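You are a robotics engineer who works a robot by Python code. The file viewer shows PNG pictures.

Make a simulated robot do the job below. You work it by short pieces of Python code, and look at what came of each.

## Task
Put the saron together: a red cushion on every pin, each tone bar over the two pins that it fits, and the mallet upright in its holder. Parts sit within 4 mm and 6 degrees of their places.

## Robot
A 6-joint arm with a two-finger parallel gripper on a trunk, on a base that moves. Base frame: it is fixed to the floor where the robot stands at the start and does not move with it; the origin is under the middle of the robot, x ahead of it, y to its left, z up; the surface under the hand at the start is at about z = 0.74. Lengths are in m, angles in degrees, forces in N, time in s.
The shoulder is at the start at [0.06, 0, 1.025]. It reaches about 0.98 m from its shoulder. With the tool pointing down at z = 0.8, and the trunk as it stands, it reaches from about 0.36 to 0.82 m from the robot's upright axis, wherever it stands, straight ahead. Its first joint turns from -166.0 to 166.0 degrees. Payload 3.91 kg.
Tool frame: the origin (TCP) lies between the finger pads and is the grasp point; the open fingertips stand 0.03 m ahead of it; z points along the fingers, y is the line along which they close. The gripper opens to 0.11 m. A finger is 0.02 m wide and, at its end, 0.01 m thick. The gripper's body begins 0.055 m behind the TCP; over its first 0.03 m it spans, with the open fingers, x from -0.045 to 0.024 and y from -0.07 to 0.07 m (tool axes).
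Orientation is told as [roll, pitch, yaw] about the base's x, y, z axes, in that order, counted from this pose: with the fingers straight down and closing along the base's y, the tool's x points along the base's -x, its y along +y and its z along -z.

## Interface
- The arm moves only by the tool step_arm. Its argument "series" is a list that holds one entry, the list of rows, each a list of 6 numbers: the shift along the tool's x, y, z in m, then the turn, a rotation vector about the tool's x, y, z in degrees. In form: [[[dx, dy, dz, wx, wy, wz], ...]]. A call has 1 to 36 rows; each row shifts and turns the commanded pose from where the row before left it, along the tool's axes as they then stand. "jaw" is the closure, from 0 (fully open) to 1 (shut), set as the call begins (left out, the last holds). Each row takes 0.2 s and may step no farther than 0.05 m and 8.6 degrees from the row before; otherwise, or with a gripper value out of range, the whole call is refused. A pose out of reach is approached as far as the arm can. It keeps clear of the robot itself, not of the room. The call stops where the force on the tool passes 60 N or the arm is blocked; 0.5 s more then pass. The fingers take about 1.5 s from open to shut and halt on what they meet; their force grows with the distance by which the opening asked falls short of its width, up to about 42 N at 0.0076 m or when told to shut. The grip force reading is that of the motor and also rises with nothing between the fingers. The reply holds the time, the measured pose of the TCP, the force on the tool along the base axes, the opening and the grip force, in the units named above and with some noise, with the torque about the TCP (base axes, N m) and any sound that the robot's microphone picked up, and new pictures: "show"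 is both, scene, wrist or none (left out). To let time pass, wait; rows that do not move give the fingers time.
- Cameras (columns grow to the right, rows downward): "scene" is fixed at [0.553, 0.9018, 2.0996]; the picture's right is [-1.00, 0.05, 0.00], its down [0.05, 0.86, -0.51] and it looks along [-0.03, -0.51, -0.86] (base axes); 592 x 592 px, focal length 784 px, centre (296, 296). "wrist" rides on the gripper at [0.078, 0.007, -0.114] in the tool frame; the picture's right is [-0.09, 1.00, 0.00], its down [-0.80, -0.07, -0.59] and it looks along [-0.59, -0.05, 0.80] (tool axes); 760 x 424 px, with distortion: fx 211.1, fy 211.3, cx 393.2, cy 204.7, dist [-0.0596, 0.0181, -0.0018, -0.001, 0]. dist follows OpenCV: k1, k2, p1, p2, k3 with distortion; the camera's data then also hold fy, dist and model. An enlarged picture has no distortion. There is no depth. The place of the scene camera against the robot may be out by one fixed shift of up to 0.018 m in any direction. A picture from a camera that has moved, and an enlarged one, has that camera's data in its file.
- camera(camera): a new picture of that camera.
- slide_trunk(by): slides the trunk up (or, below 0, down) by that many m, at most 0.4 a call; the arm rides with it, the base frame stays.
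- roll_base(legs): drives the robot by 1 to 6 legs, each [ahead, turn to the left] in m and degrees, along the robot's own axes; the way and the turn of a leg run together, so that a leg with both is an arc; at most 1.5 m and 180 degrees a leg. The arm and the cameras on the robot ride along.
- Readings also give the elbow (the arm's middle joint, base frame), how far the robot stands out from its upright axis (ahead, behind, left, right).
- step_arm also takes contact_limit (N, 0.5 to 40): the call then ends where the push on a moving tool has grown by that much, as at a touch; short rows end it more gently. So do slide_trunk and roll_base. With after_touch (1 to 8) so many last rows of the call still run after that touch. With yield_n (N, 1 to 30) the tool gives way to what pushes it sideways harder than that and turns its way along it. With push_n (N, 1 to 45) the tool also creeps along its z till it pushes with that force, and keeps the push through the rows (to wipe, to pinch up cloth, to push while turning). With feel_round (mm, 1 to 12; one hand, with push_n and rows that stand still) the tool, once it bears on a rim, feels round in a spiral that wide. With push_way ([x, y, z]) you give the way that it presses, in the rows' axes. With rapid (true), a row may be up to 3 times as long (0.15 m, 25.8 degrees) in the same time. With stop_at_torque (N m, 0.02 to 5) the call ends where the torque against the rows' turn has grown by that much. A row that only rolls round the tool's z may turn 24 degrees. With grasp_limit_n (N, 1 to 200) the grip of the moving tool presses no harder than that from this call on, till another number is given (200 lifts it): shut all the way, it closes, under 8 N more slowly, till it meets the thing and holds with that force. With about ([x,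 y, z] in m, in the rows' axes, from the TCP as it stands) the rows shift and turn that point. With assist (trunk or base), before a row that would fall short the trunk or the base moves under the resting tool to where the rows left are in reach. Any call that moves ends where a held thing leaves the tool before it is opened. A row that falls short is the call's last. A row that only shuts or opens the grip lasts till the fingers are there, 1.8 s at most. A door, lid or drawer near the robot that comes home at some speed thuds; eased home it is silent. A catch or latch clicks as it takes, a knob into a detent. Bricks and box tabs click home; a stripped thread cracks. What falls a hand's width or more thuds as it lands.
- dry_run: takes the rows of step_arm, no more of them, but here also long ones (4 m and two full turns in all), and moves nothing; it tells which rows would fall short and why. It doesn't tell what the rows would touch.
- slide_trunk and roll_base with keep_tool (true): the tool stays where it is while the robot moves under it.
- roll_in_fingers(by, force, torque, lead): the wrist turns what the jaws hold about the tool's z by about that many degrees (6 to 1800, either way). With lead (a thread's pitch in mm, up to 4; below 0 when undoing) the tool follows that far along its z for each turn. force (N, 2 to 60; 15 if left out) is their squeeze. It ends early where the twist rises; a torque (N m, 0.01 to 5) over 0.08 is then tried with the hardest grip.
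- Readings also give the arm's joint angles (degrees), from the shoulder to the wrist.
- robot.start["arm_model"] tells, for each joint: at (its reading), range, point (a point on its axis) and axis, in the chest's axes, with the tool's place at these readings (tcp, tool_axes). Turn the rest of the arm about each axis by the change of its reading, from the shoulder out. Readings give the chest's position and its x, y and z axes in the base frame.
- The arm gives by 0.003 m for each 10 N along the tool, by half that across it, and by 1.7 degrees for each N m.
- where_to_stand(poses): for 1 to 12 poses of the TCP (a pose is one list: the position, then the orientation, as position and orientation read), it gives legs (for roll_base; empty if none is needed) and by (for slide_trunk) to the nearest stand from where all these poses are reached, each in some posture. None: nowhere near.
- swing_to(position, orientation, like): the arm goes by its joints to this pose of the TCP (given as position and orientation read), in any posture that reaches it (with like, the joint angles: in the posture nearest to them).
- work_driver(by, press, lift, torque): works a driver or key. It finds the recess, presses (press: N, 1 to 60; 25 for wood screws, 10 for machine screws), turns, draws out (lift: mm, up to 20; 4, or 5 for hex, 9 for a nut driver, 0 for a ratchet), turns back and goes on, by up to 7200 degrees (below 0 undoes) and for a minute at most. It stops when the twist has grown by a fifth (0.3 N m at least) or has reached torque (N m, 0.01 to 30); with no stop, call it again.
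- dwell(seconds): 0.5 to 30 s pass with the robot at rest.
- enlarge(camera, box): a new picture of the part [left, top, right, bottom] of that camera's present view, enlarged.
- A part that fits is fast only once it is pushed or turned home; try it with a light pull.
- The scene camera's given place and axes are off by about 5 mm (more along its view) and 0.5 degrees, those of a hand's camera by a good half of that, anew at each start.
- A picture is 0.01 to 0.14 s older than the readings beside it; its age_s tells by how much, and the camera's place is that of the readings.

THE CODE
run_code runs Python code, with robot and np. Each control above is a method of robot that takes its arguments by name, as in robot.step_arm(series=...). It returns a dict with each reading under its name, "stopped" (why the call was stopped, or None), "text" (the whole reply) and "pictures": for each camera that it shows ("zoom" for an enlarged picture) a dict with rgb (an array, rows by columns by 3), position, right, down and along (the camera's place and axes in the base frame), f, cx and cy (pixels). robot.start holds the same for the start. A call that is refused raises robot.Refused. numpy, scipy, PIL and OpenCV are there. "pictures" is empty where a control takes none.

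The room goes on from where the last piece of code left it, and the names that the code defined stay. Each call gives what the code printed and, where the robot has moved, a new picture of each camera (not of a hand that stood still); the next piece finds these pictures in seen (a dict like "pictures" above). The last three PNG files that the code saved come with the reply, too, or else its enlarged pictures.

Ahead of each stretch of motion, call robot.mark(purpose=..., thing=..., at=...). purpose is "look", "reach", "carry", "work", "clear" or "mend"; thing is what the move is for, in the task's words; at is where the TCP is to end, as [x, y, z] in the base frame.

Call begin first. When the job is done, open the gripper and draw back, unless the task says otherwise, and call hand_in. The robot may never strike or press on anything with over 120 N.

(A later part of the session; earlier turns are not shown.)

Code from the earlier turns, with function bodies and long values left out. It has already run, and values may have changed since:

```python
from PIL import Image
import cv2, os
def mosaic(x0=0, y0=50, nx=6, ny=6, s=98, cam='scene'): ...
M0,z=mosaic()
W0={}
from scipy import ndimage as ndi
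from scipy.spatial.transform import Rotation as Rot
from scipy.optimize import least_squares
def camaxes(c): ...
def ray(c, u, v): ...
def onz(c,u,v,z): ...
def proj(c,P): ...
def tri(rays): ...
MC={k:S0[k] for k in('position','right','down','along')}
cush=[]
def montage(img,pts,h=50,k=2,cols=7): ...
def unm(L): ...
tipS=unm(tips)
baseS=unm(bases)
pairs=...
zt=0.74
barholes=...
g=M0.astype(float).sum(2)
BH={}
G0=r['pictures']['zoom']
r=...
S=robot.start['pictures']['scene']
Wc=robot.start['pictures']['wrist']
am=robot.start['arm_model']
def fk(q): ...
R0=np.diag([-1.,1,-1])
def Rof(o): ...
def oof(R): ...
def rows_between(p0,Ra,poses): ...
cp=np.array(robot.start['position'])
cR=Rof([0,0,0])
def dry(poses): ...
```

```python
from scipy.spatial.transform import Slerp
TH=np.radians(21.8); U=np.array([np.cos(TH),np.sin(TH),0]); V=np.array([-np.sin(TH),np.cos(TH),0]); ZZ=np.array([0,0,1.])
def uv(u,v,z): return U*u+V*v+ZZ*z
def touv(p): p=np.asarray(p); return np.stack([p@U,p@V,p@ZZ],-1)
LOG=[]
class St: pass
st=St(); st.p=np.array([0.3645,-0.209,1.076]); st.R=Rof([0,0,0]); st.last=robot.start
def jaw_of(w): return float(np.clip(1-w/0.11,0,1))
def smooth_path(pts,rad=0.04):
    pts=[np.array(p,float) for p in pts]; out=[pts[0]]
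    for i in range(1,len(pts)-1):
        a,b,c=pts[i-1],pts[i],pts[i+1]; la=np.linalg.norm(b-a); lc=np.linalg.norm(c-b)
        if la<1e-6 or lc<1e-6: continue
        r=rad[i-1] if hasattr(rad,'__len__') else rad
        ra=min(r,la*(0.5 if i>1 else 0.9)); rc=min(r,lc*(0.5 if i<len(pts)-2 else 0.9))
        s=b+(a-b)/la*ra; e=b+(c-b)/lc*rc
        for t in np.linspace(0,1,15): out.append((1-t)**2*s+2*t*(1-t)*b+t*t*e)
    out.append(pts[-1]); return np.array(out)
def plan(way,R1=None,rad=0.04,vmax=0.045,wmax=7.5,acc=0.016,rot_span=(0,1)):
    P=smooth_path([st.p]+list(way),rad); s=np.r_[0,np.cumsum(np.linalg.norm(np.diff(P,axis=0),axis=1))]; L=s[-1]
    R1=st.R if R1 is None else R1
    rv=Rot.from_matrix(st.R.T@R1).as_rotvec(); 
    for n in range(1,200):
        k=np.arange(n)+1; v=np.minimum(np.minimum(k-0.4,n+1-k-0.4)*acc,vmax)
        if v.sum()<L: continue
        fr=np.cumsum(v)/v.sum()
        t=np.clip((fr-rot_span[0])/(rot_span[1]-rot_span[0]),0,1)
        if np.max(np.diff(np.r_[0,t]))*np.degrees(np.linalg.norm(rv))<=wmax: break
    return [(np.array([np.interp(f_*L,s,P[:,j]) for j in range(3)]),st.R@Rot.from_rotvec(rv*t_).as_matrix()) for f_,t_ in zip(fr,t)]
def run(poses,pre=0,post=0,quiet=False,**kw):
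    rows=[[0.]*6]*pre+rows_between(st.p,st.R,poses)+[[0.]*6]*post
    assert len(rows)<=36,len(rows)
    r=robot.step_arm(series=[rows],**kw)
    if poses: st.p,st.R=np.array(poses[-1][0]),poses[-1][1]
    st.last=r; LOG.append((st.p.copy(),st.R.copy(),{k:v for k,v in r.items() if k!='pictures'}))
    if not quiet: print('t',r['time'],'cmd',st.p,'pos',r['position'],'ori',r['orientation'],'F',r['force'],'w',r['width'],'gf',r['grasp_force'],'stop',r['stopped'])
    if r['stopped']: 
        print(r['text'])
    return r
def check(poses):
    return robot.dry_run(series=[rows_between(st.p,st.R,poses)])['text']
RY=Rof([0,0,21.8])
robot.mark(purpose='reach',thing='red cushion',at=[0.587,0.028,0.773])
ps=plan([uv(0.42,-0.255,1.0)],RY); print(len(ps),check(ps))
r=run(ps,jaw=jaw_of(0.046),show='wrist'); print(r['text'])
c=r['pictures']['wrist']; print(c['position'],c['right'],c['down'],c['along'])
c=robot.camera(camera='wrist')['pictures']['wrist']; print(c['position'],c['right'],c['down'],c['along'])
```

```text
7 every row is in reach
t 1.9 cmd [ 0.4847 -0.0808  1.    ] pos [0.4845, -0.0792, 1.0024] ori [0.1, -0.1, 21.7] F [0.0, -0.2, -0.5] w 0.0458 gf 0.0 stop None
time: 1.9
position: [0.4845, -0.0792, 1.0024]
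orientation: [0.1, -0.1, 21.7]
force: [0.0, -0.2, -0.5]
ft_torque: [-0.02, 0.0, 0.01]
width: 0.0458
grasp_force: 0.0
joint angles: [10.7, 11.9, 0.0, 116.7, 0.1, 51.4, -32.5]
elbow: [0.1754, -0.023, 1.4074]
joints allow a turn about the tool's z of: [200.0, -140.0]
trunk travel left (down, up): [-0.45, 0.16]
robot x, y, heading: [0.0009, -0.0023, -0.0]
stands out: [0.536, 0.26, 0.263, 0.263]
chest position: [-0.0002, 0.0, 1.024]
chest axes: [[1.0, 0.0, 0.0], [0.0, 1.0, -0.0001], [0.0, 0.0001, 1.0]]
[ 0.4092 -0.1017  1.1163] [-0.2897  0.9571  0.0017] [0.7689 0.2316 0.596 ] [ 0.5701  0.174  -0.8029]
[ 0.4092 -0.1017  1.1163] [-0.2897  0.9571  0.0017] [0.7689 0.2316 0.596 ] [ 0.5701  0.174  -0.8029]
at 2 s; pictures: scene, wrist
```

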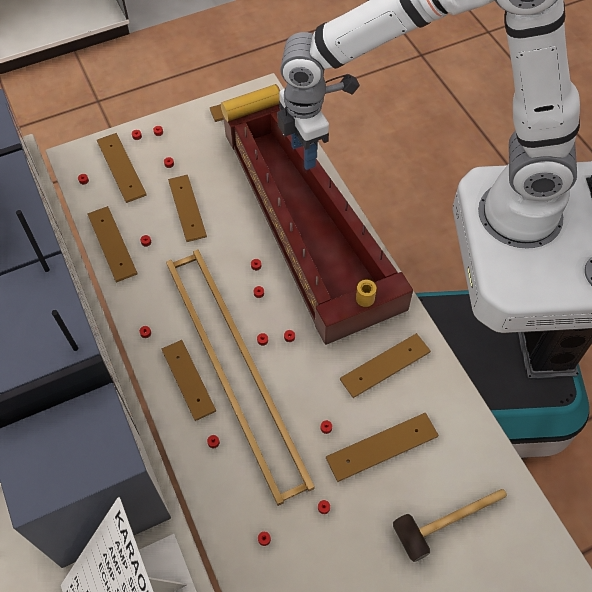

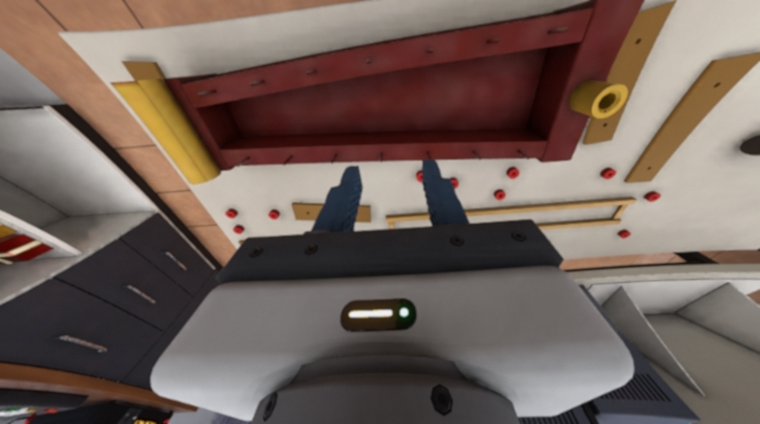

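```python
import time
def zoom_at(P,cam='wrist',half=None,c=None):
    if cam=='wrist':
        c=c or st.wc; u,v=proj(c,P); w,h=(126,70) if half is None else (2*half,2*half*70/126); W,H=760,424
    else:
        u,v=proj(S,P); w=h=98 if half is None else 2*half; W=H=592
    l=int(np.clip(u-w/2,0,W-w)); t=int(np.clip(v-h/2,0,H-h))
    return robot.enlarge(camera=cam,box=[l,t,int(l+w),int(t+h)])['pictures']['zoom']
def wcam():
    st.wc=robot.camera(camera='wrist')['pictures']['wrist']; return st.wc
wcam()
TIP=np.array([onz(MC,*tipS[i],0.838) for i in range(14)])
CU=np.array([onz(MC,c[0],c[1]-2,0.752) for c in cush])
V1={}
for i in range(14): V1['p%d'%i]=zoom_at(TIP[i]-[0,0,0.015])
for i in (0,1,2,5,6,8,9,10,12,13): V1['c%d'%i]=zoom_at(CU[i])
def crop(z,P,h=50,k=2):
    u,v=proj(z,P); A=np.array([[k,0,h*k-k*u],[0,k,h*k-k*v]]); return cv2.warpAffine(z['rgb'],A,(2*h*k,2*h*k),flags=cv2.INTER_CUBIC)
def grid(ts,cols):
    ts=list(ts)
    while len(ts)%cols: ts.append(np.zeros_like(ts[0]))
    return np.vstack([np.hstack(ts[i:i+cols]) for i in range(0,len(ts),cols)])
def save(im,n): Image.fromarray(im).save(n)
save(grid([crop(V1['p%d'%i],TIP[i]-[0,0,0.015],100,1) for i in range(14)],7),'a.png')
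save(grid([crop(V1['c%d'%i],CU[i],100,1) for i in (0,1,2,5,6,8,9,10,12,13)],5),'b.png')
F1=robot.enlarge(camera='wrist',box=[325,140,455,212])['pictures']['zoom']; save(cv2.resize(F1['rgb'],None,fx=2,fy=2),'c.png')
for k in('p0','p3','p10','c5'): print({a:(b if a!='rgb' else b.shape) for a,b in V1[k].items()})
print(fk(r['joint angles'])[0][:3,3]+r['chest position'], fk(robot.start['joint angles'])[0][:3,3]+robot.start['chest position'])
```

```text
{'position': array([ 0.4092, -0.1017,  1.1163]), 'right': array([-0.2897,  0.9571,  0.0017]), 'down': array([0.7689, 0.2316, 0.596 ]), 'along': array([ 0.5701,  0.174 , -0.8029]), 'f': 1199.6, 'cx': 1178.5, 'cy': 472.9, 'age_s': 0.023, 'rgb': (422, 760, 3)}
{'position': array([ 0.4092, -0.1017,  1.1163]), 'right': array([-0.2897,  0.9571,  0.0017]), 'down': array([0.7689, 0.2316, 0.596 ]), 'along': array([ 0.5701,  0.174 , -0.8029]), 'f': 1254.5, 'cx': 410.9, 'cy': 508.6, 'age_s': 0.023, 'rgb': (422, 760, 3)}
{'position': array([ 0.4092, -0.1017,  1.1163]), 'right': array([-0.2897,  0.9571,  0.0017]), 'down': array([0.7689, 0.2316, 0.596 ]), 'along': array([ 0.5701,  0.174 , -0.8029]), 'f': 1190.7, 'cx': 461.9, 'cy': 1023.8, 'age_s': 0.023, 'rgb': (422, 760, 3)}
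{'position': array([ 0.4092, -0.1017,  1.1163]), 'right': array([-0.2897,  0.9571,  0.0017]), 'down': array([0.7689, 0.2316, 0.596 ]), 'along': array([ 0.5701,  0.174 , -0.8029]), 'f': 1251.4, 'cx': 156.8, 'cy': 371.1, 'age_s': 0.023, 'rgb': (422, 760, 3)}
[ 0.4845 -0.0799  1.0015] [ 0.3638 -0.209   1.0761]
at 2 s; pictures: a.png, b.png, c.png
```

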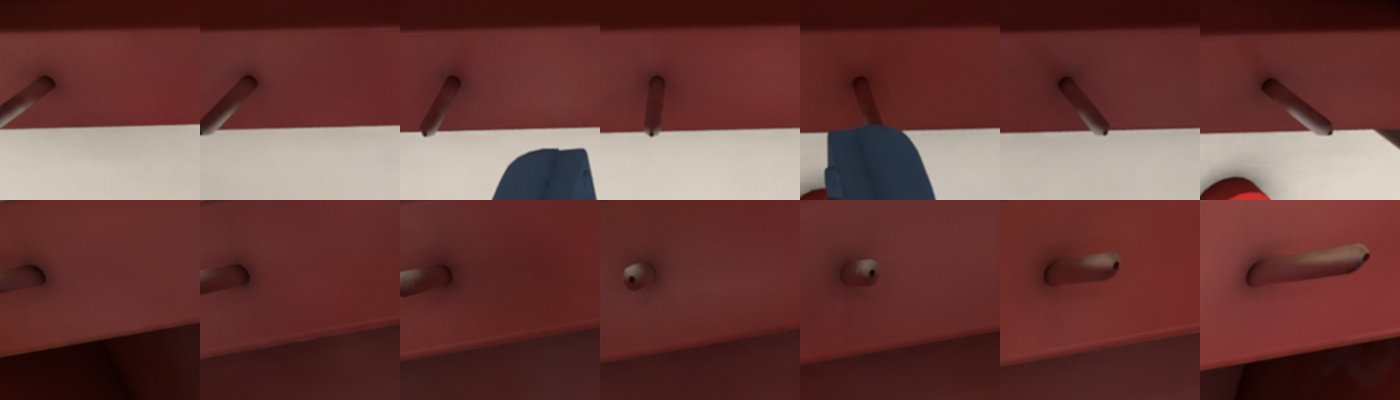

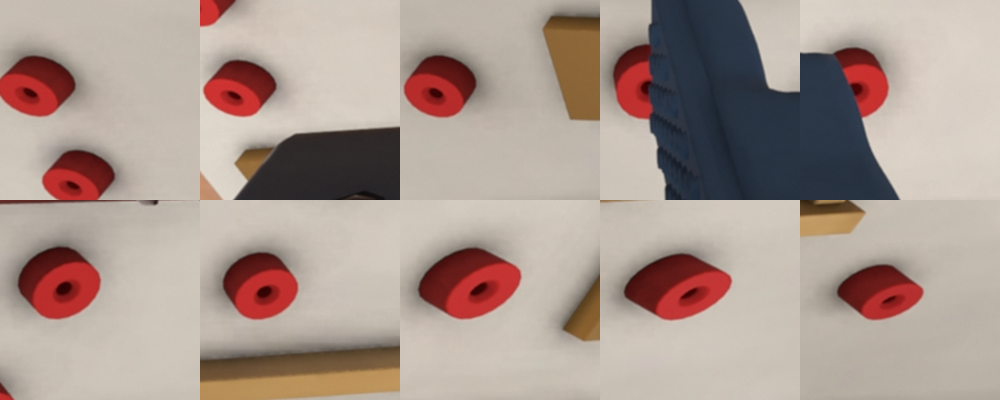

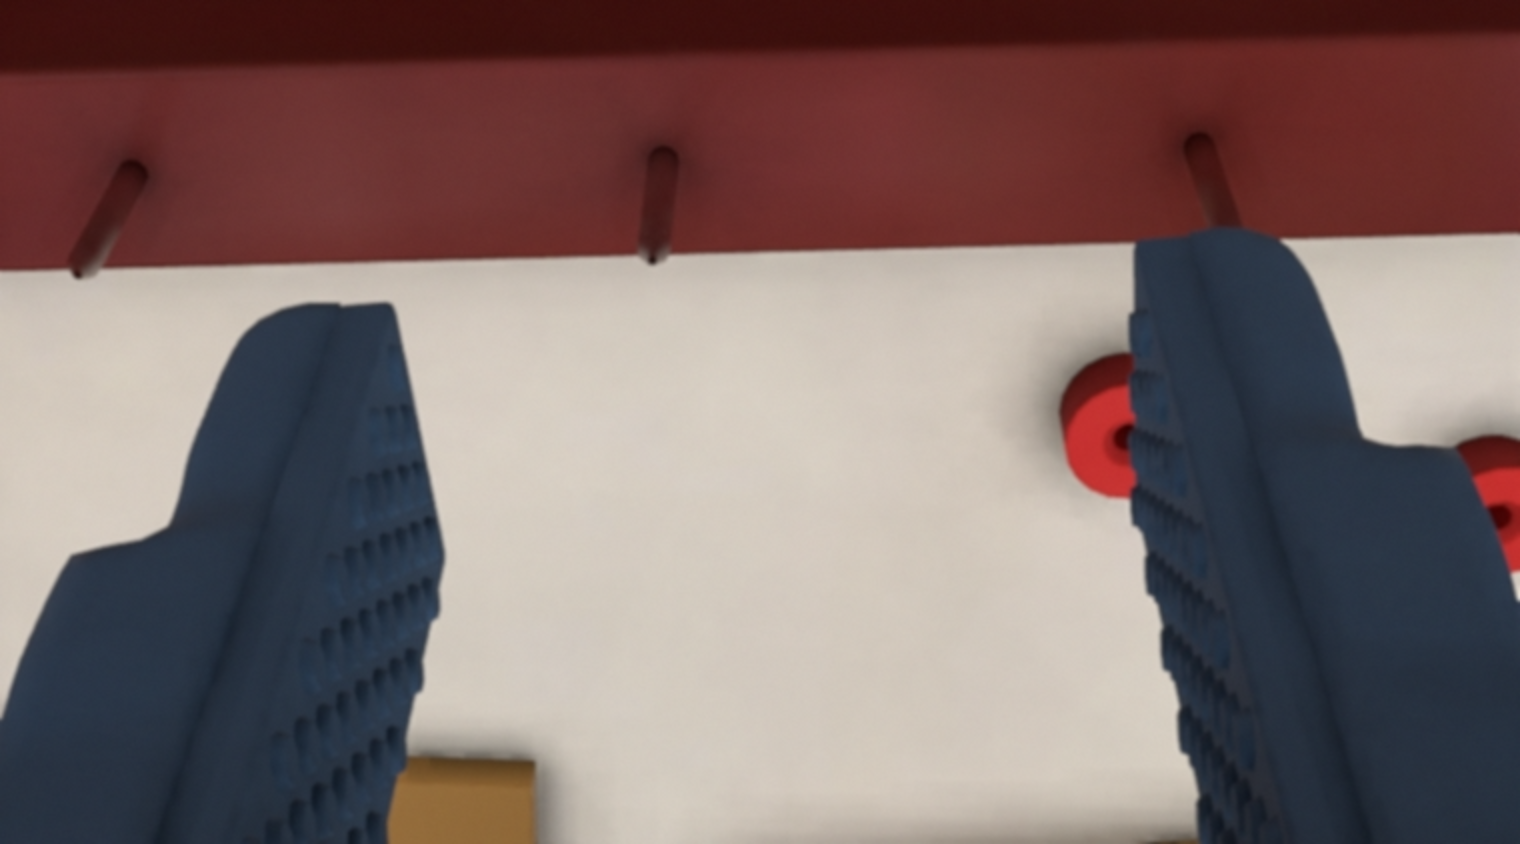

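```python
def redness(rgb):
    f=rgb.astype(float); return (f[...,0]-0.5*(f[...,1]+f[...,2]))/(f[...,0]+0.5*(f[...,1]+f[...,2])+10)
def cush_centroid(rgb,u,v,rmax=120,thr=0.33):
    m=ndi.binary_fill_holes(ndi.gaussian_filter(redness(rgb),0.7)>thr)
    lab,n=ndi.label(m); best=None
    for i,s in enumerate(ndi.find_objects(lab)):
        mm=lab[s]==i+1; a=mm.sum()
        if a<150 or a>60000: continue
        cy,cx=ndi.center_of_mass(mm); cx+=s[1].start; cy+=s[0].start
        d=np.hypot(cx-u,cy-v)
        if d<rmax and (best is None or d<best[0]): best=(d,cx,cy,a)
    return None if best is None else np.array(best[1:])
def dot(rgb,u,v,sig,win):
    g=rgb.astype(float).mean(2); g=np.log(g+15)
    x0,y0=int(round(u))-win-15,int(round(v))-win-15
    w=cv2.getRectSubPix(g.astype(np.float32),(2*(win+15)+1,)*2,(float(round(u)),float(round(v)))).astype(float)
    xx=ndi.gaussian_filter(w,sig,order=(0,2)); yy=ndi.gaussian_filter(w,sig,order=(2,0)); xy=ndi.gaussian_filter(w,sig,order=(1,1))
    lam=(xx+yy)/2-np.sqrt(((xx-yy)/2)**2+xy**2)
    sub=lam[15:-15,15:-15]; j,i=np.unravel_index(sub.argmax(),sub.shape); j+=15;i+=15
    dx=(lam[j,i-1]-lam[j,i+1])/(2*(lam[j,i-1]-2*lam[j,i]+lam[j,i+1])+1e-12); dy=(lam[j-1,i]-lam[j+1,i])/(2*(lam[j-1,i]-2*lam[j,i]+lam[j+1,i])+1e-12)
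    return np.array([x0+i+np.clip(dx,-1,1),y0+j+np.clip(dy,-1,1)])
OBS=[]  # (view, landmark, xn, yn, sigma_n)
VIEWS={'S':dict(kind='S',p=np.array(MC['position']),R=camaxes(MC)),
       'w0':dict(kind='W',p=np.array(Wc['position']),R=camaxes(Wc)),
       'w1':dict(kind='W',p=np.array(st.wc['position']),R=camaxes(st.wc))}
def addobs(view,lm,z,uvp,sig):
    OBS.append((view,lm,(uvp[0]+0.5-z['cx'])/z['f'],(uvp[1]+0.5-z['cy'])/z['f'],sig/z['f']))
for i,c in enumerate(cush):
    w=M0[c[1]-70:c[1]+70,c[0]-70:c[0]+70]; q=cush_centroid(w,70,70); addobs('S','c%d'%i,MC,(q[0]+c[0]-70,q[1]+c[1]-70),0.6)
for i in range(14):
    q=dot(M0,*tipS[i],1.5,2); addobs('S','p%d'%i,MC,q,0.7)
for i,(n,u,v) in pairs.items(): addobs('w0','p%d'%i,W0[n],(u,v),1.5)
for i,(u,v) in {8:(219,242),9:(203,286),10:(464,165),12:(623,168),13:(580,266),11:(352,344)}.items():
    q=cush_centroid(W0['c']['rgb'],u,v,15); 
    if q is not None and i!=8: addobs('w0','c%d'%i,W0['c'],q,0.7)
for i in (0,1,2,8,9,10,12,13):
    z=V1['c%d'%i]; u,v=proj(z,CU[i]); q=cush_centroid(z['rgb'],u-50,v-14,40); addobs('w1','c%d'%i,z,q,0.7)
for i,(x,y) in {2:(426,134),3:(651,133),5:(1106,133),6:(1331,133),10:(631,279),11:(871,273),12:(1116,265),13:(1366,256)}.items():
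    z=V1['p%d'%i]; u,v=proj(z,TIP[i]-[0,0,0.015]); q=dot(z['rgb'],u-100+x%200,v-100+y%200,2,3); addobs('w1','p%d'%i,z,q,0.8)
LM={**{'p%d'%i:TIP[i].copy() for i in range(14)},**{'c%d'%i:CU[i]-[0,0,0.006] for i in range(14)}}
CAL=dict(S=np.zeros(6),W=np.zeros(6),zc=0.746,zp=0.84)
def corrected(kind,p,R,dv=None,cal=None):
    d=(cal or CAL)[kind]
    R2=Rot.from_rotvec(d[3:]).as_matrix()@R; p2=p+R.T@d[:3]
    if dv is not None: p2=p2+dv[:3]; R2=R2@Rot.from_rotvec(dv[3:]).as_matrix()
    return p2,R2
def BA(sv=0.0008,sr=0.08,verbose=True):
    vs=[k for k in VIEWS if VIEWS[k]['kind']=='W']; ls=sorted({o[1] for o in OBS}); li={l:i for i,l in enumerate(ls)}
    x0=np.r_[CAL['S'],CAL['W'],CAL['zc'],CAL['zp'],np.concatenate([VIEWS[k].get('dv',np.zeros(6)) for k in vs]),np.concatenate([LM[l] for l in ls])]
    byv={k:[o for o in OBS if o[0]==k] for k in VIEWS}
    arr={k:(np.array([li[o[1]] for o in v]),np.array([o[2:4] for o in v]),np.array([o[4] for o in v])) for k,v in byv.items() if v}
    ic=[li[l] for l in ls if l[0]=='c']; ip=[li['p%d'%i] for i in range(14)]
    def res(x,split=False):
        cal=dict(S=x[:6],W=x[6:12]); dv=x[14:14+6*len(vs)].reshape(-1,6); L=x[14+6*len(vs):].reshape(-1,3); out={}
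        for k,(idx,xy,sg) in arr.items():
            w=VIEWS[k]; p,R=corrected(w['kind'],w['p'],w['R'],dv[vs.index(k)] if k in vs else None,cal)
            q=(L[idx]-p)@R.T; out[k]=((q[:,:2]/q[:,2:]-xy)/sg[:,None])
        if split: return out
        pr=[x[:3]/0.012,x[3:6]/np.radians(0.5),x[6:9]/0.003,x[9:12]/np.radians(0.3),(dv[:,:3]/sv).ravel(),(dv[:,3:]/np.radians(sr)).ravel(),(L[ic,2]-x[12])/0.0001,(L[ip,2]-x[13])/0.0001,
            np.diff(L[ip[:7]],2,axis=0).ravel()/0.0002,np.diff(L[ip[7:]],2,axis=0).ravel()/0.0002]
        return np.concatenate([o.ravel() for o in out.values()]+pr)
    s=least_squares(res,x0,x_scale=0.001,loss='soft_l1',f_scale=3); x=s.x
    CAL.update(S=x[:6],W=x[6:12],zc=x[12],zp=x[13])
    for j,k in enumerate(vs): VIEWS[k]['dv']=x[14+6*j:20+6*j]
    L=x[14+6*len(vs):].reshape(-1,3)
    for l in ls: LM[l]=L[li[l]]
    if verbose:
        cov=np.linalg.inv(s.jac.T@s.jac); sd=np.sqrt(np.diag(cov))
        print('S',x[:3]*1e3,np.degrees(x[3:6]),'W',x[6:9]*1e3,np.degrees(x[9:12]),'sdW',sd[6:9]*1e3,np.degrees(sd[9:12]),'zc',x[12],sd[12],'zp',x[13])
        o=res(x,True)
        for k in o: print(k,'rms %.2f'%np.sqrt((o[k]**2).mean()),[(byv[k][i][1],np.round(o[k][i],1)) for i in range(len(o[k])) if np.abs(o[k][i]).max()>3], (np.round(VIEWS[k]['dv'][:3]*1e3,1),np.round(np.degrees(VIEWS[k]['dv'][3:]),2)) if k in vs else '')
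BA()
for l in LM: print(l,LM[l],touv(LM[l]))
```

```text
S [  7.0523  -0.7179 -11.8188] [-0.4877  0.1882 -0.1866] W [ 2.2524 -0.7318  0.2286] [-0.1845  0.2077  0.003 ] sdW [2.6525 2.5654 2.7913] [0.0908 0.147  0.1897] zc 0.7460328301065503 0.004253527895937358 zp 0.8495484879128464
S rms 0.19 [] 
w0 rms 0.40 [] (array([0.5, 0.2, 0.2]), array([ 0.02,  0.02, -0.01]))
w1 rms 0.22 [] (array([-0.5, -0.2, -0.2]), array([ 0.  , -0.04,  0.02]))
p0 [ 0.5948 -0.2748  0.8496] [ 0.4502 -0.476   0.8496]
p1 [ 0.5734 -0.2101  0.8496] [ 0.4544 -0.4081  0.8496]
p2 [ 0.5521 -0.1455  0.8496] [ 0.4586 -0.3401  0.8496]
p3 [ 0.5308 -0.0809  0.8495] [ 0.4628 -0.2722  0.8495]
p4 [ 0.5095 -0.0164  0.8495] [ 0.4669 -0.2044  0.8495]
p5 [0.4882 0.0482 0.8495] [ 0.4711 -0.1366  0.8495]
p6 [0.4669 0.1127 0.8495] [ 0.4753 -0.0687  0.8495]
p7 [ 0.5097 -0.3086  0.8496] [ 0.3586 -0.4758  0.8496]
p8 [ 0.4808 -0.2469  0.8495] [ 0.3548 -0.4078  0.8495]
p9 [ 0.4521 -0.1852  0.8495] [ 0.3509 -0.3399  0.8495]
p10 [ 0.4233 -0.1236  0.8495] [ 0.3471 -0.2719  0.8495]
p11 [ 0.3945 -0.0619  0.8495] [ 0.3433 -0.204   0.8495]
p12 [ 0.3657 -0.0003  0.8495] [ 0.3395 -0.1361  0.8495]
p13 [0.3369 0.0613 0.8495] [ 0.3356 -0.0682  0.8495]
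c0 [ 0.8007 -0.3723  0.746 ] [ 0.6052 -0.643   0.746 ]
c1 [ 0.8503 -0.363   0.746 ] [ 0.6547 -0.6528  0.746 ]
c2 [ 0.7735 -0.2751  0.746 ] [ 0.616  -0.5426  0.746 ]
c3 [ 0.9629 -0.2384  0.746 ] [ 0.8055 -0.579   0.746 ]
c4 [ 0.8165 -0.0622  0.746 ] [ 0.735 -0.361  0.746]
c5 [0.5851 0.0119 0.746 ] [ 0.5476 -0.2062  0.746 ]
c6 [0.5815 0.0788 0.746 ] [ 0.5692 -0.1428  0.746 ]
c7 [0.8082 0.1578 0.746 ] [ 0.809  -0.1536  0.746 ]
c8 [0.5245 0.1834 0.746 ] [ 0.5551 -0.0245  0.746 ]
c9 [0.5775 0.1877 0.746 ] [ 0.6059 -0.0402  0.746 ]
c10 [0.4665 0.3766 0.746 ] [0.573  0.1764 0.746 ]
c11 [0.6746 0.393  0.746 ] [0.7723 0.1144 0.746 ]
c12 [0.4818 0.5241 0.746 ] [0.642  0.3077 0.746 ]
c13 [0.5879 0.5723 0.746 ] [0.7584 0.313  0.746 ]
at 2 s; pictures: none, as the robot has not moved
```

```python
def ccam(z,kind='W',dv=None):
    p,R=corrected(kind,np.array(z['position']),camaxes(z),dv); o=dict(z); o.update(position=p,right=R[0],down=R[1],along=R[2]); return o
Rt=Rof(st.last['orientation']); pt=np.array(st.last['position'])
Rm=camaxes(st.wc)@Rt; tm=Rt.T@(st.wc['position']-pt); print(Rm,tm)
Rt0=Rof(robot.start['orientation']); print(camaxes(Wc)@Rt0,Rt0.T@(Wc['position']-np.array(robot.start['position'])))
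for nm,z in (('nom',F1),('cal',ccam(F1))):
    for sx in (1,-1):
        for sy in (-1,1):
            print(nm,sx,sy,2*proj(z,pt+Rt@np.array([0.01*sx,0.0229*sy,0.03]))+0.5)
def to_tool_plane(z,u,v,ax,val):
    o,d=ray(z,u,v); o=Rt.T@(o-pt); d=Rt.T@d; return o+d*(val-o[ax])/d[ax]
for nm,z in (('nom',F1),('cal',ccam(F1))):
    print(nm,[to_tool_plane(z,(u-.5)/2,(v-.5)/2,2,0.03)*1e3 for u,v in [(393,303),(444,555),(1136,241),(1133,495)]])
r2=robot.enlarge(camera='scene',box=[262,85,360,183]); G1=r2['pictures']['zoom']
cz=ccam(G1,'S'); im=G1['rgb'].copy()
for sx in (1,-1):
    for y in (0.0229,0.0329,-0.0229,-0.0329):
        u,v=proj(cz,pt+Rt@np.array([0.01*sx,y,0.03])); cv2.circle(im,(int(round(u)),int(round(v))),2,(255,255,0),-1)
save(cv2.resize(im,None,fx=2,fy=2),'a.png')
cz=ccam(G0,'S'); im=G0['rgb'].copy()
for sx in (1,-1):
    for y in (0.055,0.065,-0.055,-0.065):
        u,v=proj(cz,np.array([0.3638,-0.209,1.0761])+Rt0@np.array([0.01*sx,y,0.03])); cv2.circle(im,(int(round(u)),int(round(v))),2,(255,255,0),-1)
save(cv2.resize(im,None,fx=2,fy=2),'b.png')
```

```text
[[-0.0847  0.9964  0.0002]
 [-0.801  -0.068  -0.5948]
 [-0.5926 -0.0505  0.8039]] [ 0.0781  0.0071 -0.114 ]
[[-0.085   0.9964  0.0005]
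 [-0.8011 -0.0681 -0.5947]
 [-0.5925 -0.051   0.804 ]] [ 0.0805  0.007  -0.114 ]
nom 1 -1 [421.8798 304.8253]
nom 1 1 [1134.4464  249.0748]
nom -1 -1 [472.4894 567.3894]
nom -1 1 [1135.2413  519.2257]
cal 1 -1 [395.722  323.8978]
cal 1 1 [1108.2767  267.8435]
cal -1 -1 [448.6619 585.6878]
cal -1 1 [1111.6548  537.4672]
nom [array([ 10.285 , -24.7324,  30.    ]), array([ -8.8363, -24.6971,  30.    ]), array([10.5458, 22.9997, 30.    ]), array([-8.0703, 22.7531, 30.    ])]
cal [array([ 11.4689, -22.8039,  30.    ]), array([ -7.511 , -22.7943,  30.    ]), array([11.6866, 24.6611, 30.    ]), array([-6.776 , 24.3703, 30.    ])]
at 2 s; pictures: a.png, b.png
```

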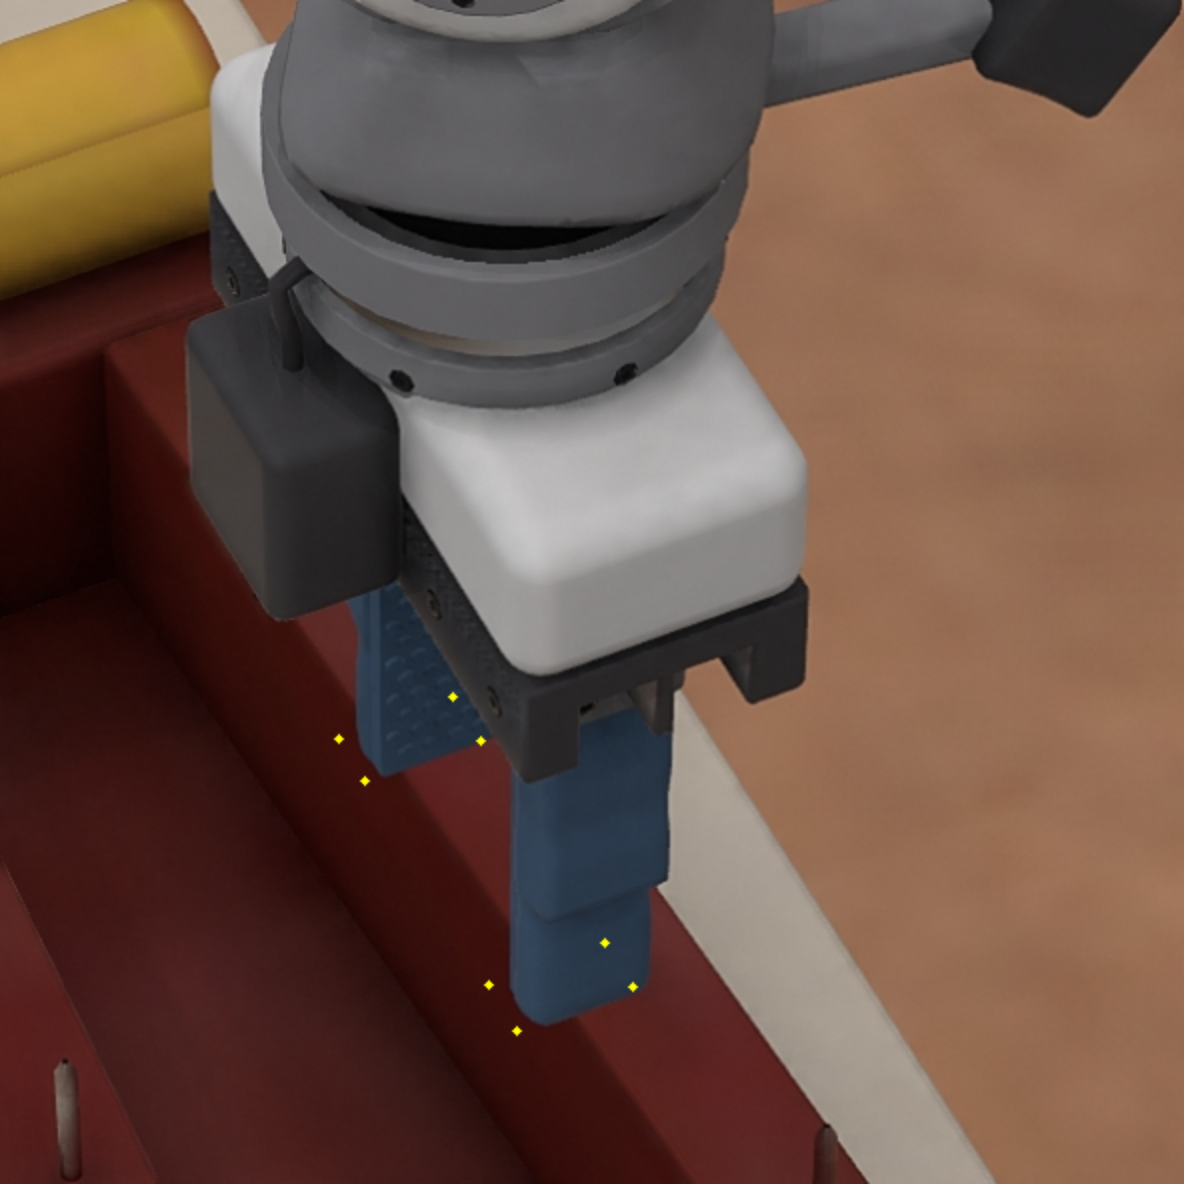

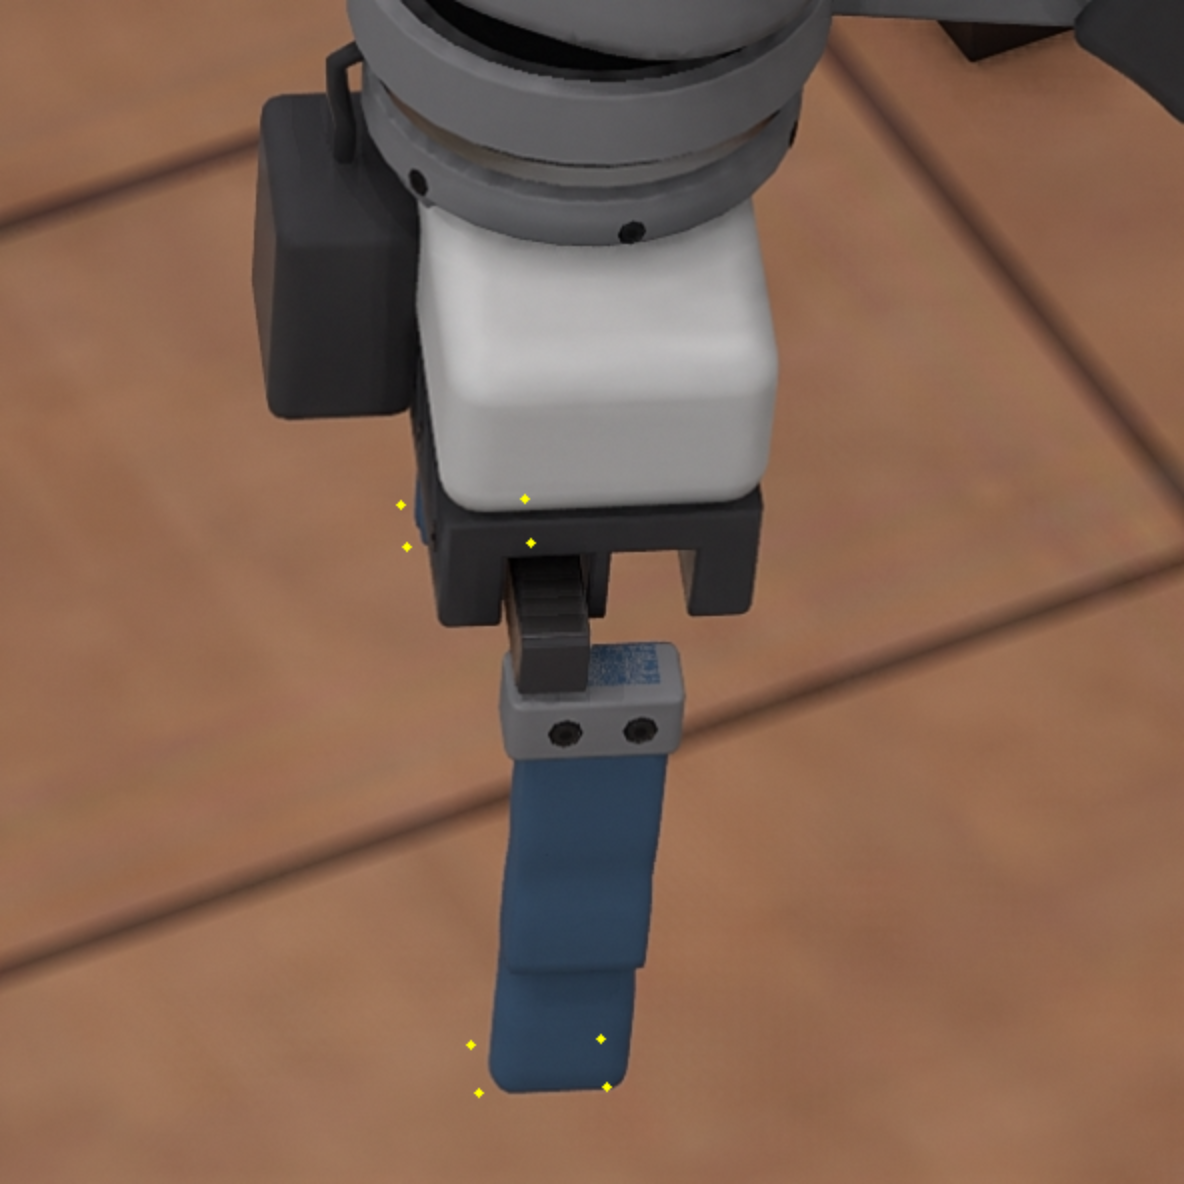

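```python
RM=Rm.copy(); u_,s_,vt_=np.linalg.svd((Rm+camaxes(Wc)@Rt0)/2); RM=u_@vt_; TM=np.array([0.0781,0.007,-0.114])
def toolpose(p,R,dv=None):
    if dv is not None: p=p+dv[:3]; R=R@Rot.from_rotvec(dv[3:]).as_matrix()
    Rt=R.T@RM; return p-Rt@TM,Rt
TOBS=[] # (camera kind, view for tool pose, func name, params, xn, yn, sig)
def addt(kind,view,pfun,z,uvp,sig): TOBS.append((kind,view,pfun,(uvp[0]+0.5-z['cx'])/z['f'],(uvp[1]+0.5-z['cy'])/z['f'],sig/z['f']))
h2=lambda u,v:((u-.5)/2,(v-.5)/2)
for (sx,sy),q in zip([(1,-1),(-1,-1),(1,1),(-1,1)],[(393,303),(444,555),(1136,241),(1133,497)]):
    addt('W','w1',(lambda g,sx=sx,sy=sy:np.array([sx*g[0],sy*(0.0229+g[1]),g[2]])),F1,h2(*q),1.5 if sx>0 else 3)
addt('S','w1',lambda g:np.array([-g[0],-(0.0229+g[1]),g[2]]),G1,h2(384,775),2)
addt('S','w1',lambda g:np.array([0,0.0229+g[3],g[2]-0.001]),G1,h2(597,1010),2.5)
addt('S','w0',lambda g:np.array([0,0.0549+g[3],g[2]-0.001]),G0,h2(562,1091),2)
CAL['g']=np.array([0.0095,0.0008,0.03,0.009])
VIEWS['w0']['sv']=0.001
def BA(sv=0.0007,sr=0.08,verbose=True,show=None):
    vs=[k for k in VIEWS if VIEWS[k]['kind']=='W']; ls=sorted({o[1] for o in OBS}); li={l:i for i,l in enumerate(ls)}
    x0=np.r_[CAL['S'],CAL['W'],CAL['zc'],CAL['zp'],CAL['g'],np.concatenate([VIEWS[k].get('dv',np.zeros(6)) for k in vs]),np.concatenate([LM[l] for l in ls])]
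    byv={k:[o for o in OBS if o[0]==k] for k in VIEWS}
    arr={k:(np.array([li[o[1]] for o in v]),np.array([o[2:4] for o in v]),np.array([o[4] for o in v])) for k,v in byv.items() if v}
    ic=[li[l] for l in ls if l[0]=='c']; ip=[li['p%d'%i] for i in range(14)]; ih=[li[l] for l in ls if l[0]=='h']
    svs=np.array([VIEWS[k].get('sv',sv) for k in vs])[:,None]; N0=18
    def res(x,split=False):
        cal=dict(S=x[:6],W=x[6:12]); g=x[14:18]; dv=x[N0:N0+6*len(vs)].reshape(-1,6); L=x[N0+6*len(vs):].reshape(-1,3); out={}; cams={}
        for k,(idx,xy,sg) in arr.items():
            w=VIEWS[k]; p,R=corrected(w['kind'],w['p'],w['R'],dv[vs.index(k)] if k in vs else None,cal); cams[k]=(p,R)
            q=(L[idx]-p)@R.T; out[k]=((q[:,:2]/q[:,2:]-xy)/sg[:,None])
        tr=[]
        for kind,view,pf,xn,yn,sg in TOBS:
            tp,tR=toolpose(VIEWS[view]['p'],VIEWS[view]['R'],dv[vs.index(view)]); p,R=cams['S' if kind=='S' else view]
            q=R@(tp+tR@pf(g)-p); tr.append((q[:2]/q[2]-[xn,yn])/sg)
        if split: return out,np.array(tr)
        pr=[np.ravel(tr),(g-[0.0097,0.0005,0.03,0.009])/[0.0005,0.0005,0.0004,0.001],x[:3]/0.012,x[3:6]/np.radians(0.5),x[6:9]/0.003,x[9:12]/np.radians(0.3),(dv[:,:3]/svs).ravel(),(dv[:,3:]/np.radians(sr)).ravel(),(L[ic,2]-x[12])/0.0001,(L[ip,2]-x[13])/0.0001,
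            np.diff(L[ip[:7]],2,axis=0).ravel()/0.0002,np.diff(L[ip[7:]],2,axis=0).ravel()/0.0002]
        if len(ih)>1: pr.append((L[ih,2]-L[ih,2].mean())/0.0002)
        return np.concatenate([o.ravel() for o in out.values()]+pr)
    s=least_squares(res,x0,x_scale=0.001,loss='soft_l1',f_scale=3,max_nfev=40); x=s.x
    CAL.update(S=x[:6],W=x[6:12],zc=x[12],zp=x[13],g=x[14:18])
    for j,k in enumerate(vs): VIEWS[k]['dv']=x[N0+6*j:N0+6+6*j]
    L=x[N0+6*len(vs):].reshape(-1,3)
    for l in ls: LM[l]=L[li[l]]
    if verbose:
        cov=np.linalg.inv(s.jac.T@s.jac); sd=np.sqrt(np.diag(cov))
        print('S',x[:3]*1e3,np.degrees(x[3:6]),'W',x[6:9]*1e3,np.degrees(x[9:12]),'\n sdW',sd[6:9]*1e3,np.degrees(sd[9:12]),'zc %.4f +- %.4f zp %.4f +- %.4f'%(x[12],sd[12],x[13],sd[13]),'g',x[14:18]*1e3)
        o,tr=res(x,True); print('tool res',np.round(tr,1).tolist())
        for k in (list(o)[-show:] if show else o): print(k,len(o[k]),'rms %.2f'%np.sqrt((o[k]**2).mean()),[(byv[k][i][1],np.round(o[k][i],1)) for i in range(len(o[k])) if np.abs(o[k][i]).max()>3], (np.round(VIEWS[k]['dv'][:3]*1e3,1),np.round(np.degrees(VIEWS[k]['dv'][3:]),2)) if k in vs else '')
BA()
for l in ('p0','p6','p7','p13','c5','c6','c13'): print(l,LM[l],touv(LM[l]))
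G2=robot.enlarge(camera='scene',box=[280,40,378,138])['pictures']['zoom']; cz=ccam(G2,'S'); im=G2['rgb'].copy()
for dz in (0,-0.01,-0.02):
    u,v=proj(cz,st.wc['position']+[0,0,dz]); cv2.circle(im,(int(round(u)),int(round(v))),2,(255,255,0),-1)
save(cv2.resize(im,None,fx=2,fy=2),'a.png')
```

```text
S [  3.5634  -1.0004 -12.2331] [-0.4847  0.1536 -0.2229] W [1.7143 1.0856 1.3239] [-0.1691  0.2248 -0.0464] 
 sdW [0.3042 0.4074 0.9833] [0.0878 0.1166 0.1445] zc 0.7464 +- 0.0017 zp 0.8499 +- 0.0012 g [ 9.4371  0.8246 30.0041 10.4281]
tool res [[0.1, -0.5], [0.0, -0.5], [-0.3, 0.3], [0.7, 0.6], [0.0, 0.6], [-0.6, -0.7], [-0.1, -0.3]]
S 28 rms 0.19 [] 
w0 17 rms 0.41 [] (array([0.7, 0.8, 0.1]), array([ 0.02,  0.02, -0.01]))
w1 16 rms 0.23 [] (array([-0.3, -0.4, -0.1]), array([ 0.01, -0.04,  0.01]))
p0 [ 0.597  -0.275   0.8499] [ 0.4522 -0.4771  0.8499]
p6 [0.4694 0.1126 0.8499] [ 0.4776 -0.0698  0.8499]
p7 [ 0.5119 -0.3087  0.8499] [ 0.3606 -0.4767  0.8499]
p13 [0.3394 0.0613 0.8499] [ 0.3379 -0.0692  0.8499]
c5 [0.5875 0.0117 0.7464] [ 0.5498 -0.2073  0.7464]
c6 [0.584  0.0786 0.7464] [ 0.5714 -0.1439  0.7464]
c13 [0.5908 0.5721 0.7464] [0.7611 0.3118 0.7464]
at 2 s; pictures: a.png
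```

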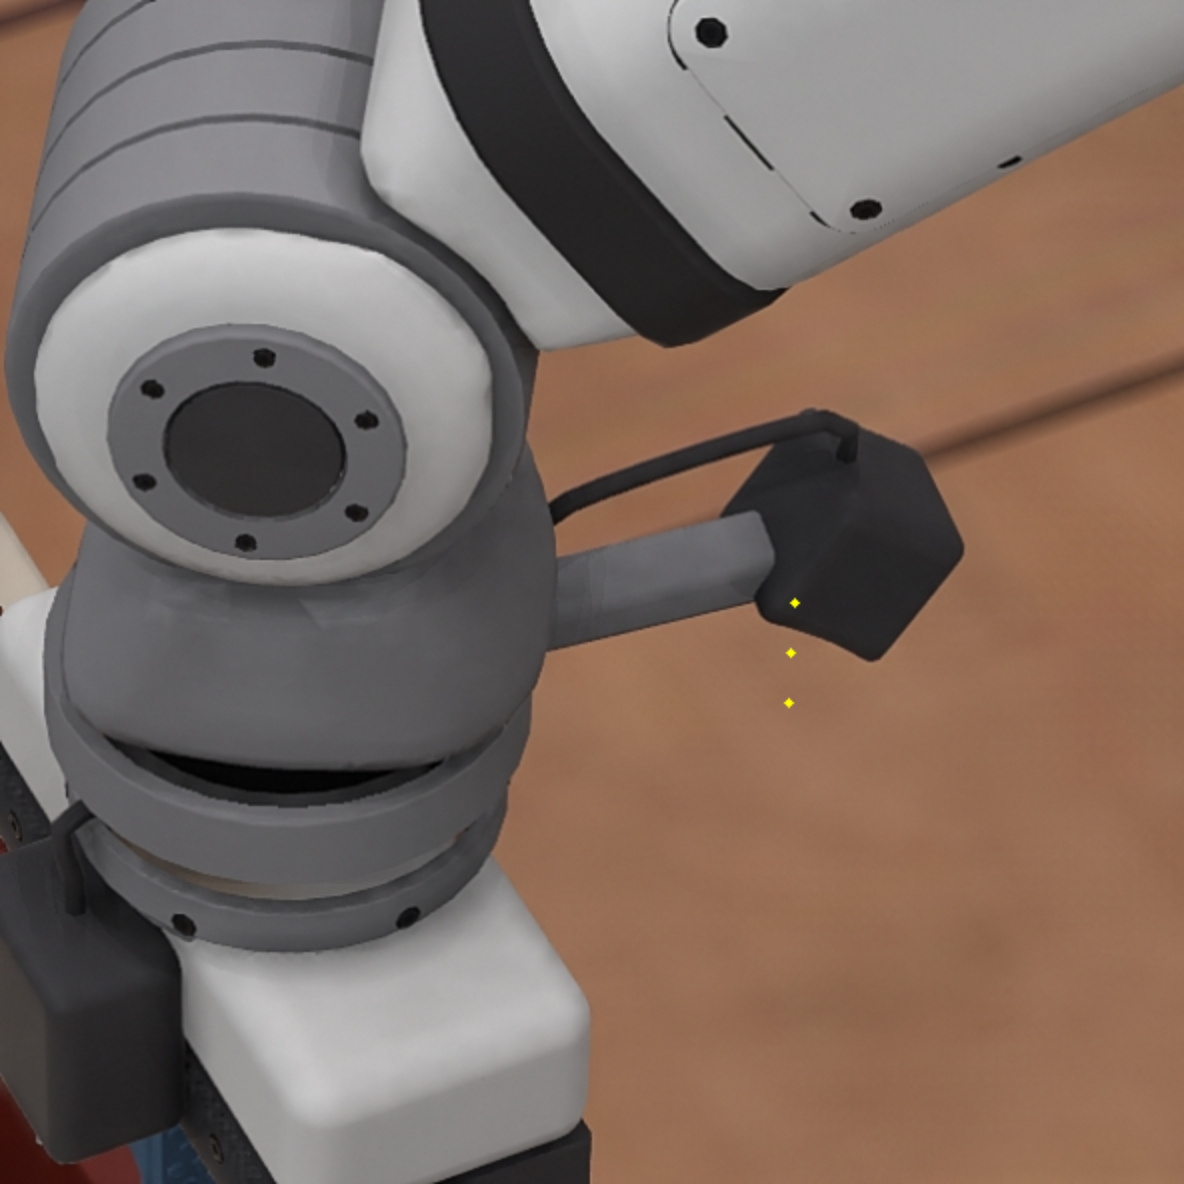

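```python
c=LM['c5']
ps=plan([[c[0],c[1],0.945],[c[0],c[1],0.82]],RY,rad=0.07); print(len(ps), [np.round(touv(p),3) for p,_ in ps])
r=run(ps,post=1,show='wrist'); wcam()
print(toolpose(np.array(st.wc['position']),camaxes(st.wc))[0], fk(r['joint angles'])[0][:3,3]+r['chest position'])
def visible(P,c=None,m=8):
    c=c or st.wc; q=camaxes(c)@(P-c['position'])
    if q[2]<0.02 or np.hypot(q[0],q[1])/q[2]>2.0: return False
    u,v=proj(c,P); return m<u<760-m and m<v<215
V2={}
for l in LM:
    if visible(LM[l]): V2[l]=zoom_at(LM[l])
print(list(V2))
save(grid([crop(ccam(V2[l]),LM[l],100,1) for l in V2],7),'a.png')
save(V2['c5']['rgb'],'b.png')
```

```text
9 [array([ 0.427, -0.252,  0.997]), array([ 0.447, -0.245,  0.988]), array([ 0.48 , -0.233,  0.975]), array([ 0.514, -0.221,  0.957]), array([ 0.539, -0.211,  0.927]), array([ 0.549, -0.208,  0.889]), array([ 0.55 , -0.207,  0.851]), array([ 0.55 , -0.207,  0.829]), array([ 0.55 , -0.207,  0.82 ])]
t 4.2 cmd [0.5875 0.0117 0.82  ] pos [0.5867, 0.0105, 0.8211] ori [0.1, -0.1, 21.7] F [0.0, 0.2, -0.5] w 0.0458 gf 0.0 stop None
[0.5863 0.0118 0.8199] [0.5864 0.0114 0.8201]
['p3', 'p4', 'p5', 'c5', 'c6', 'c8', 'c9']
at 4 s; pictures: scene, wrist, a.png, b.png
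```

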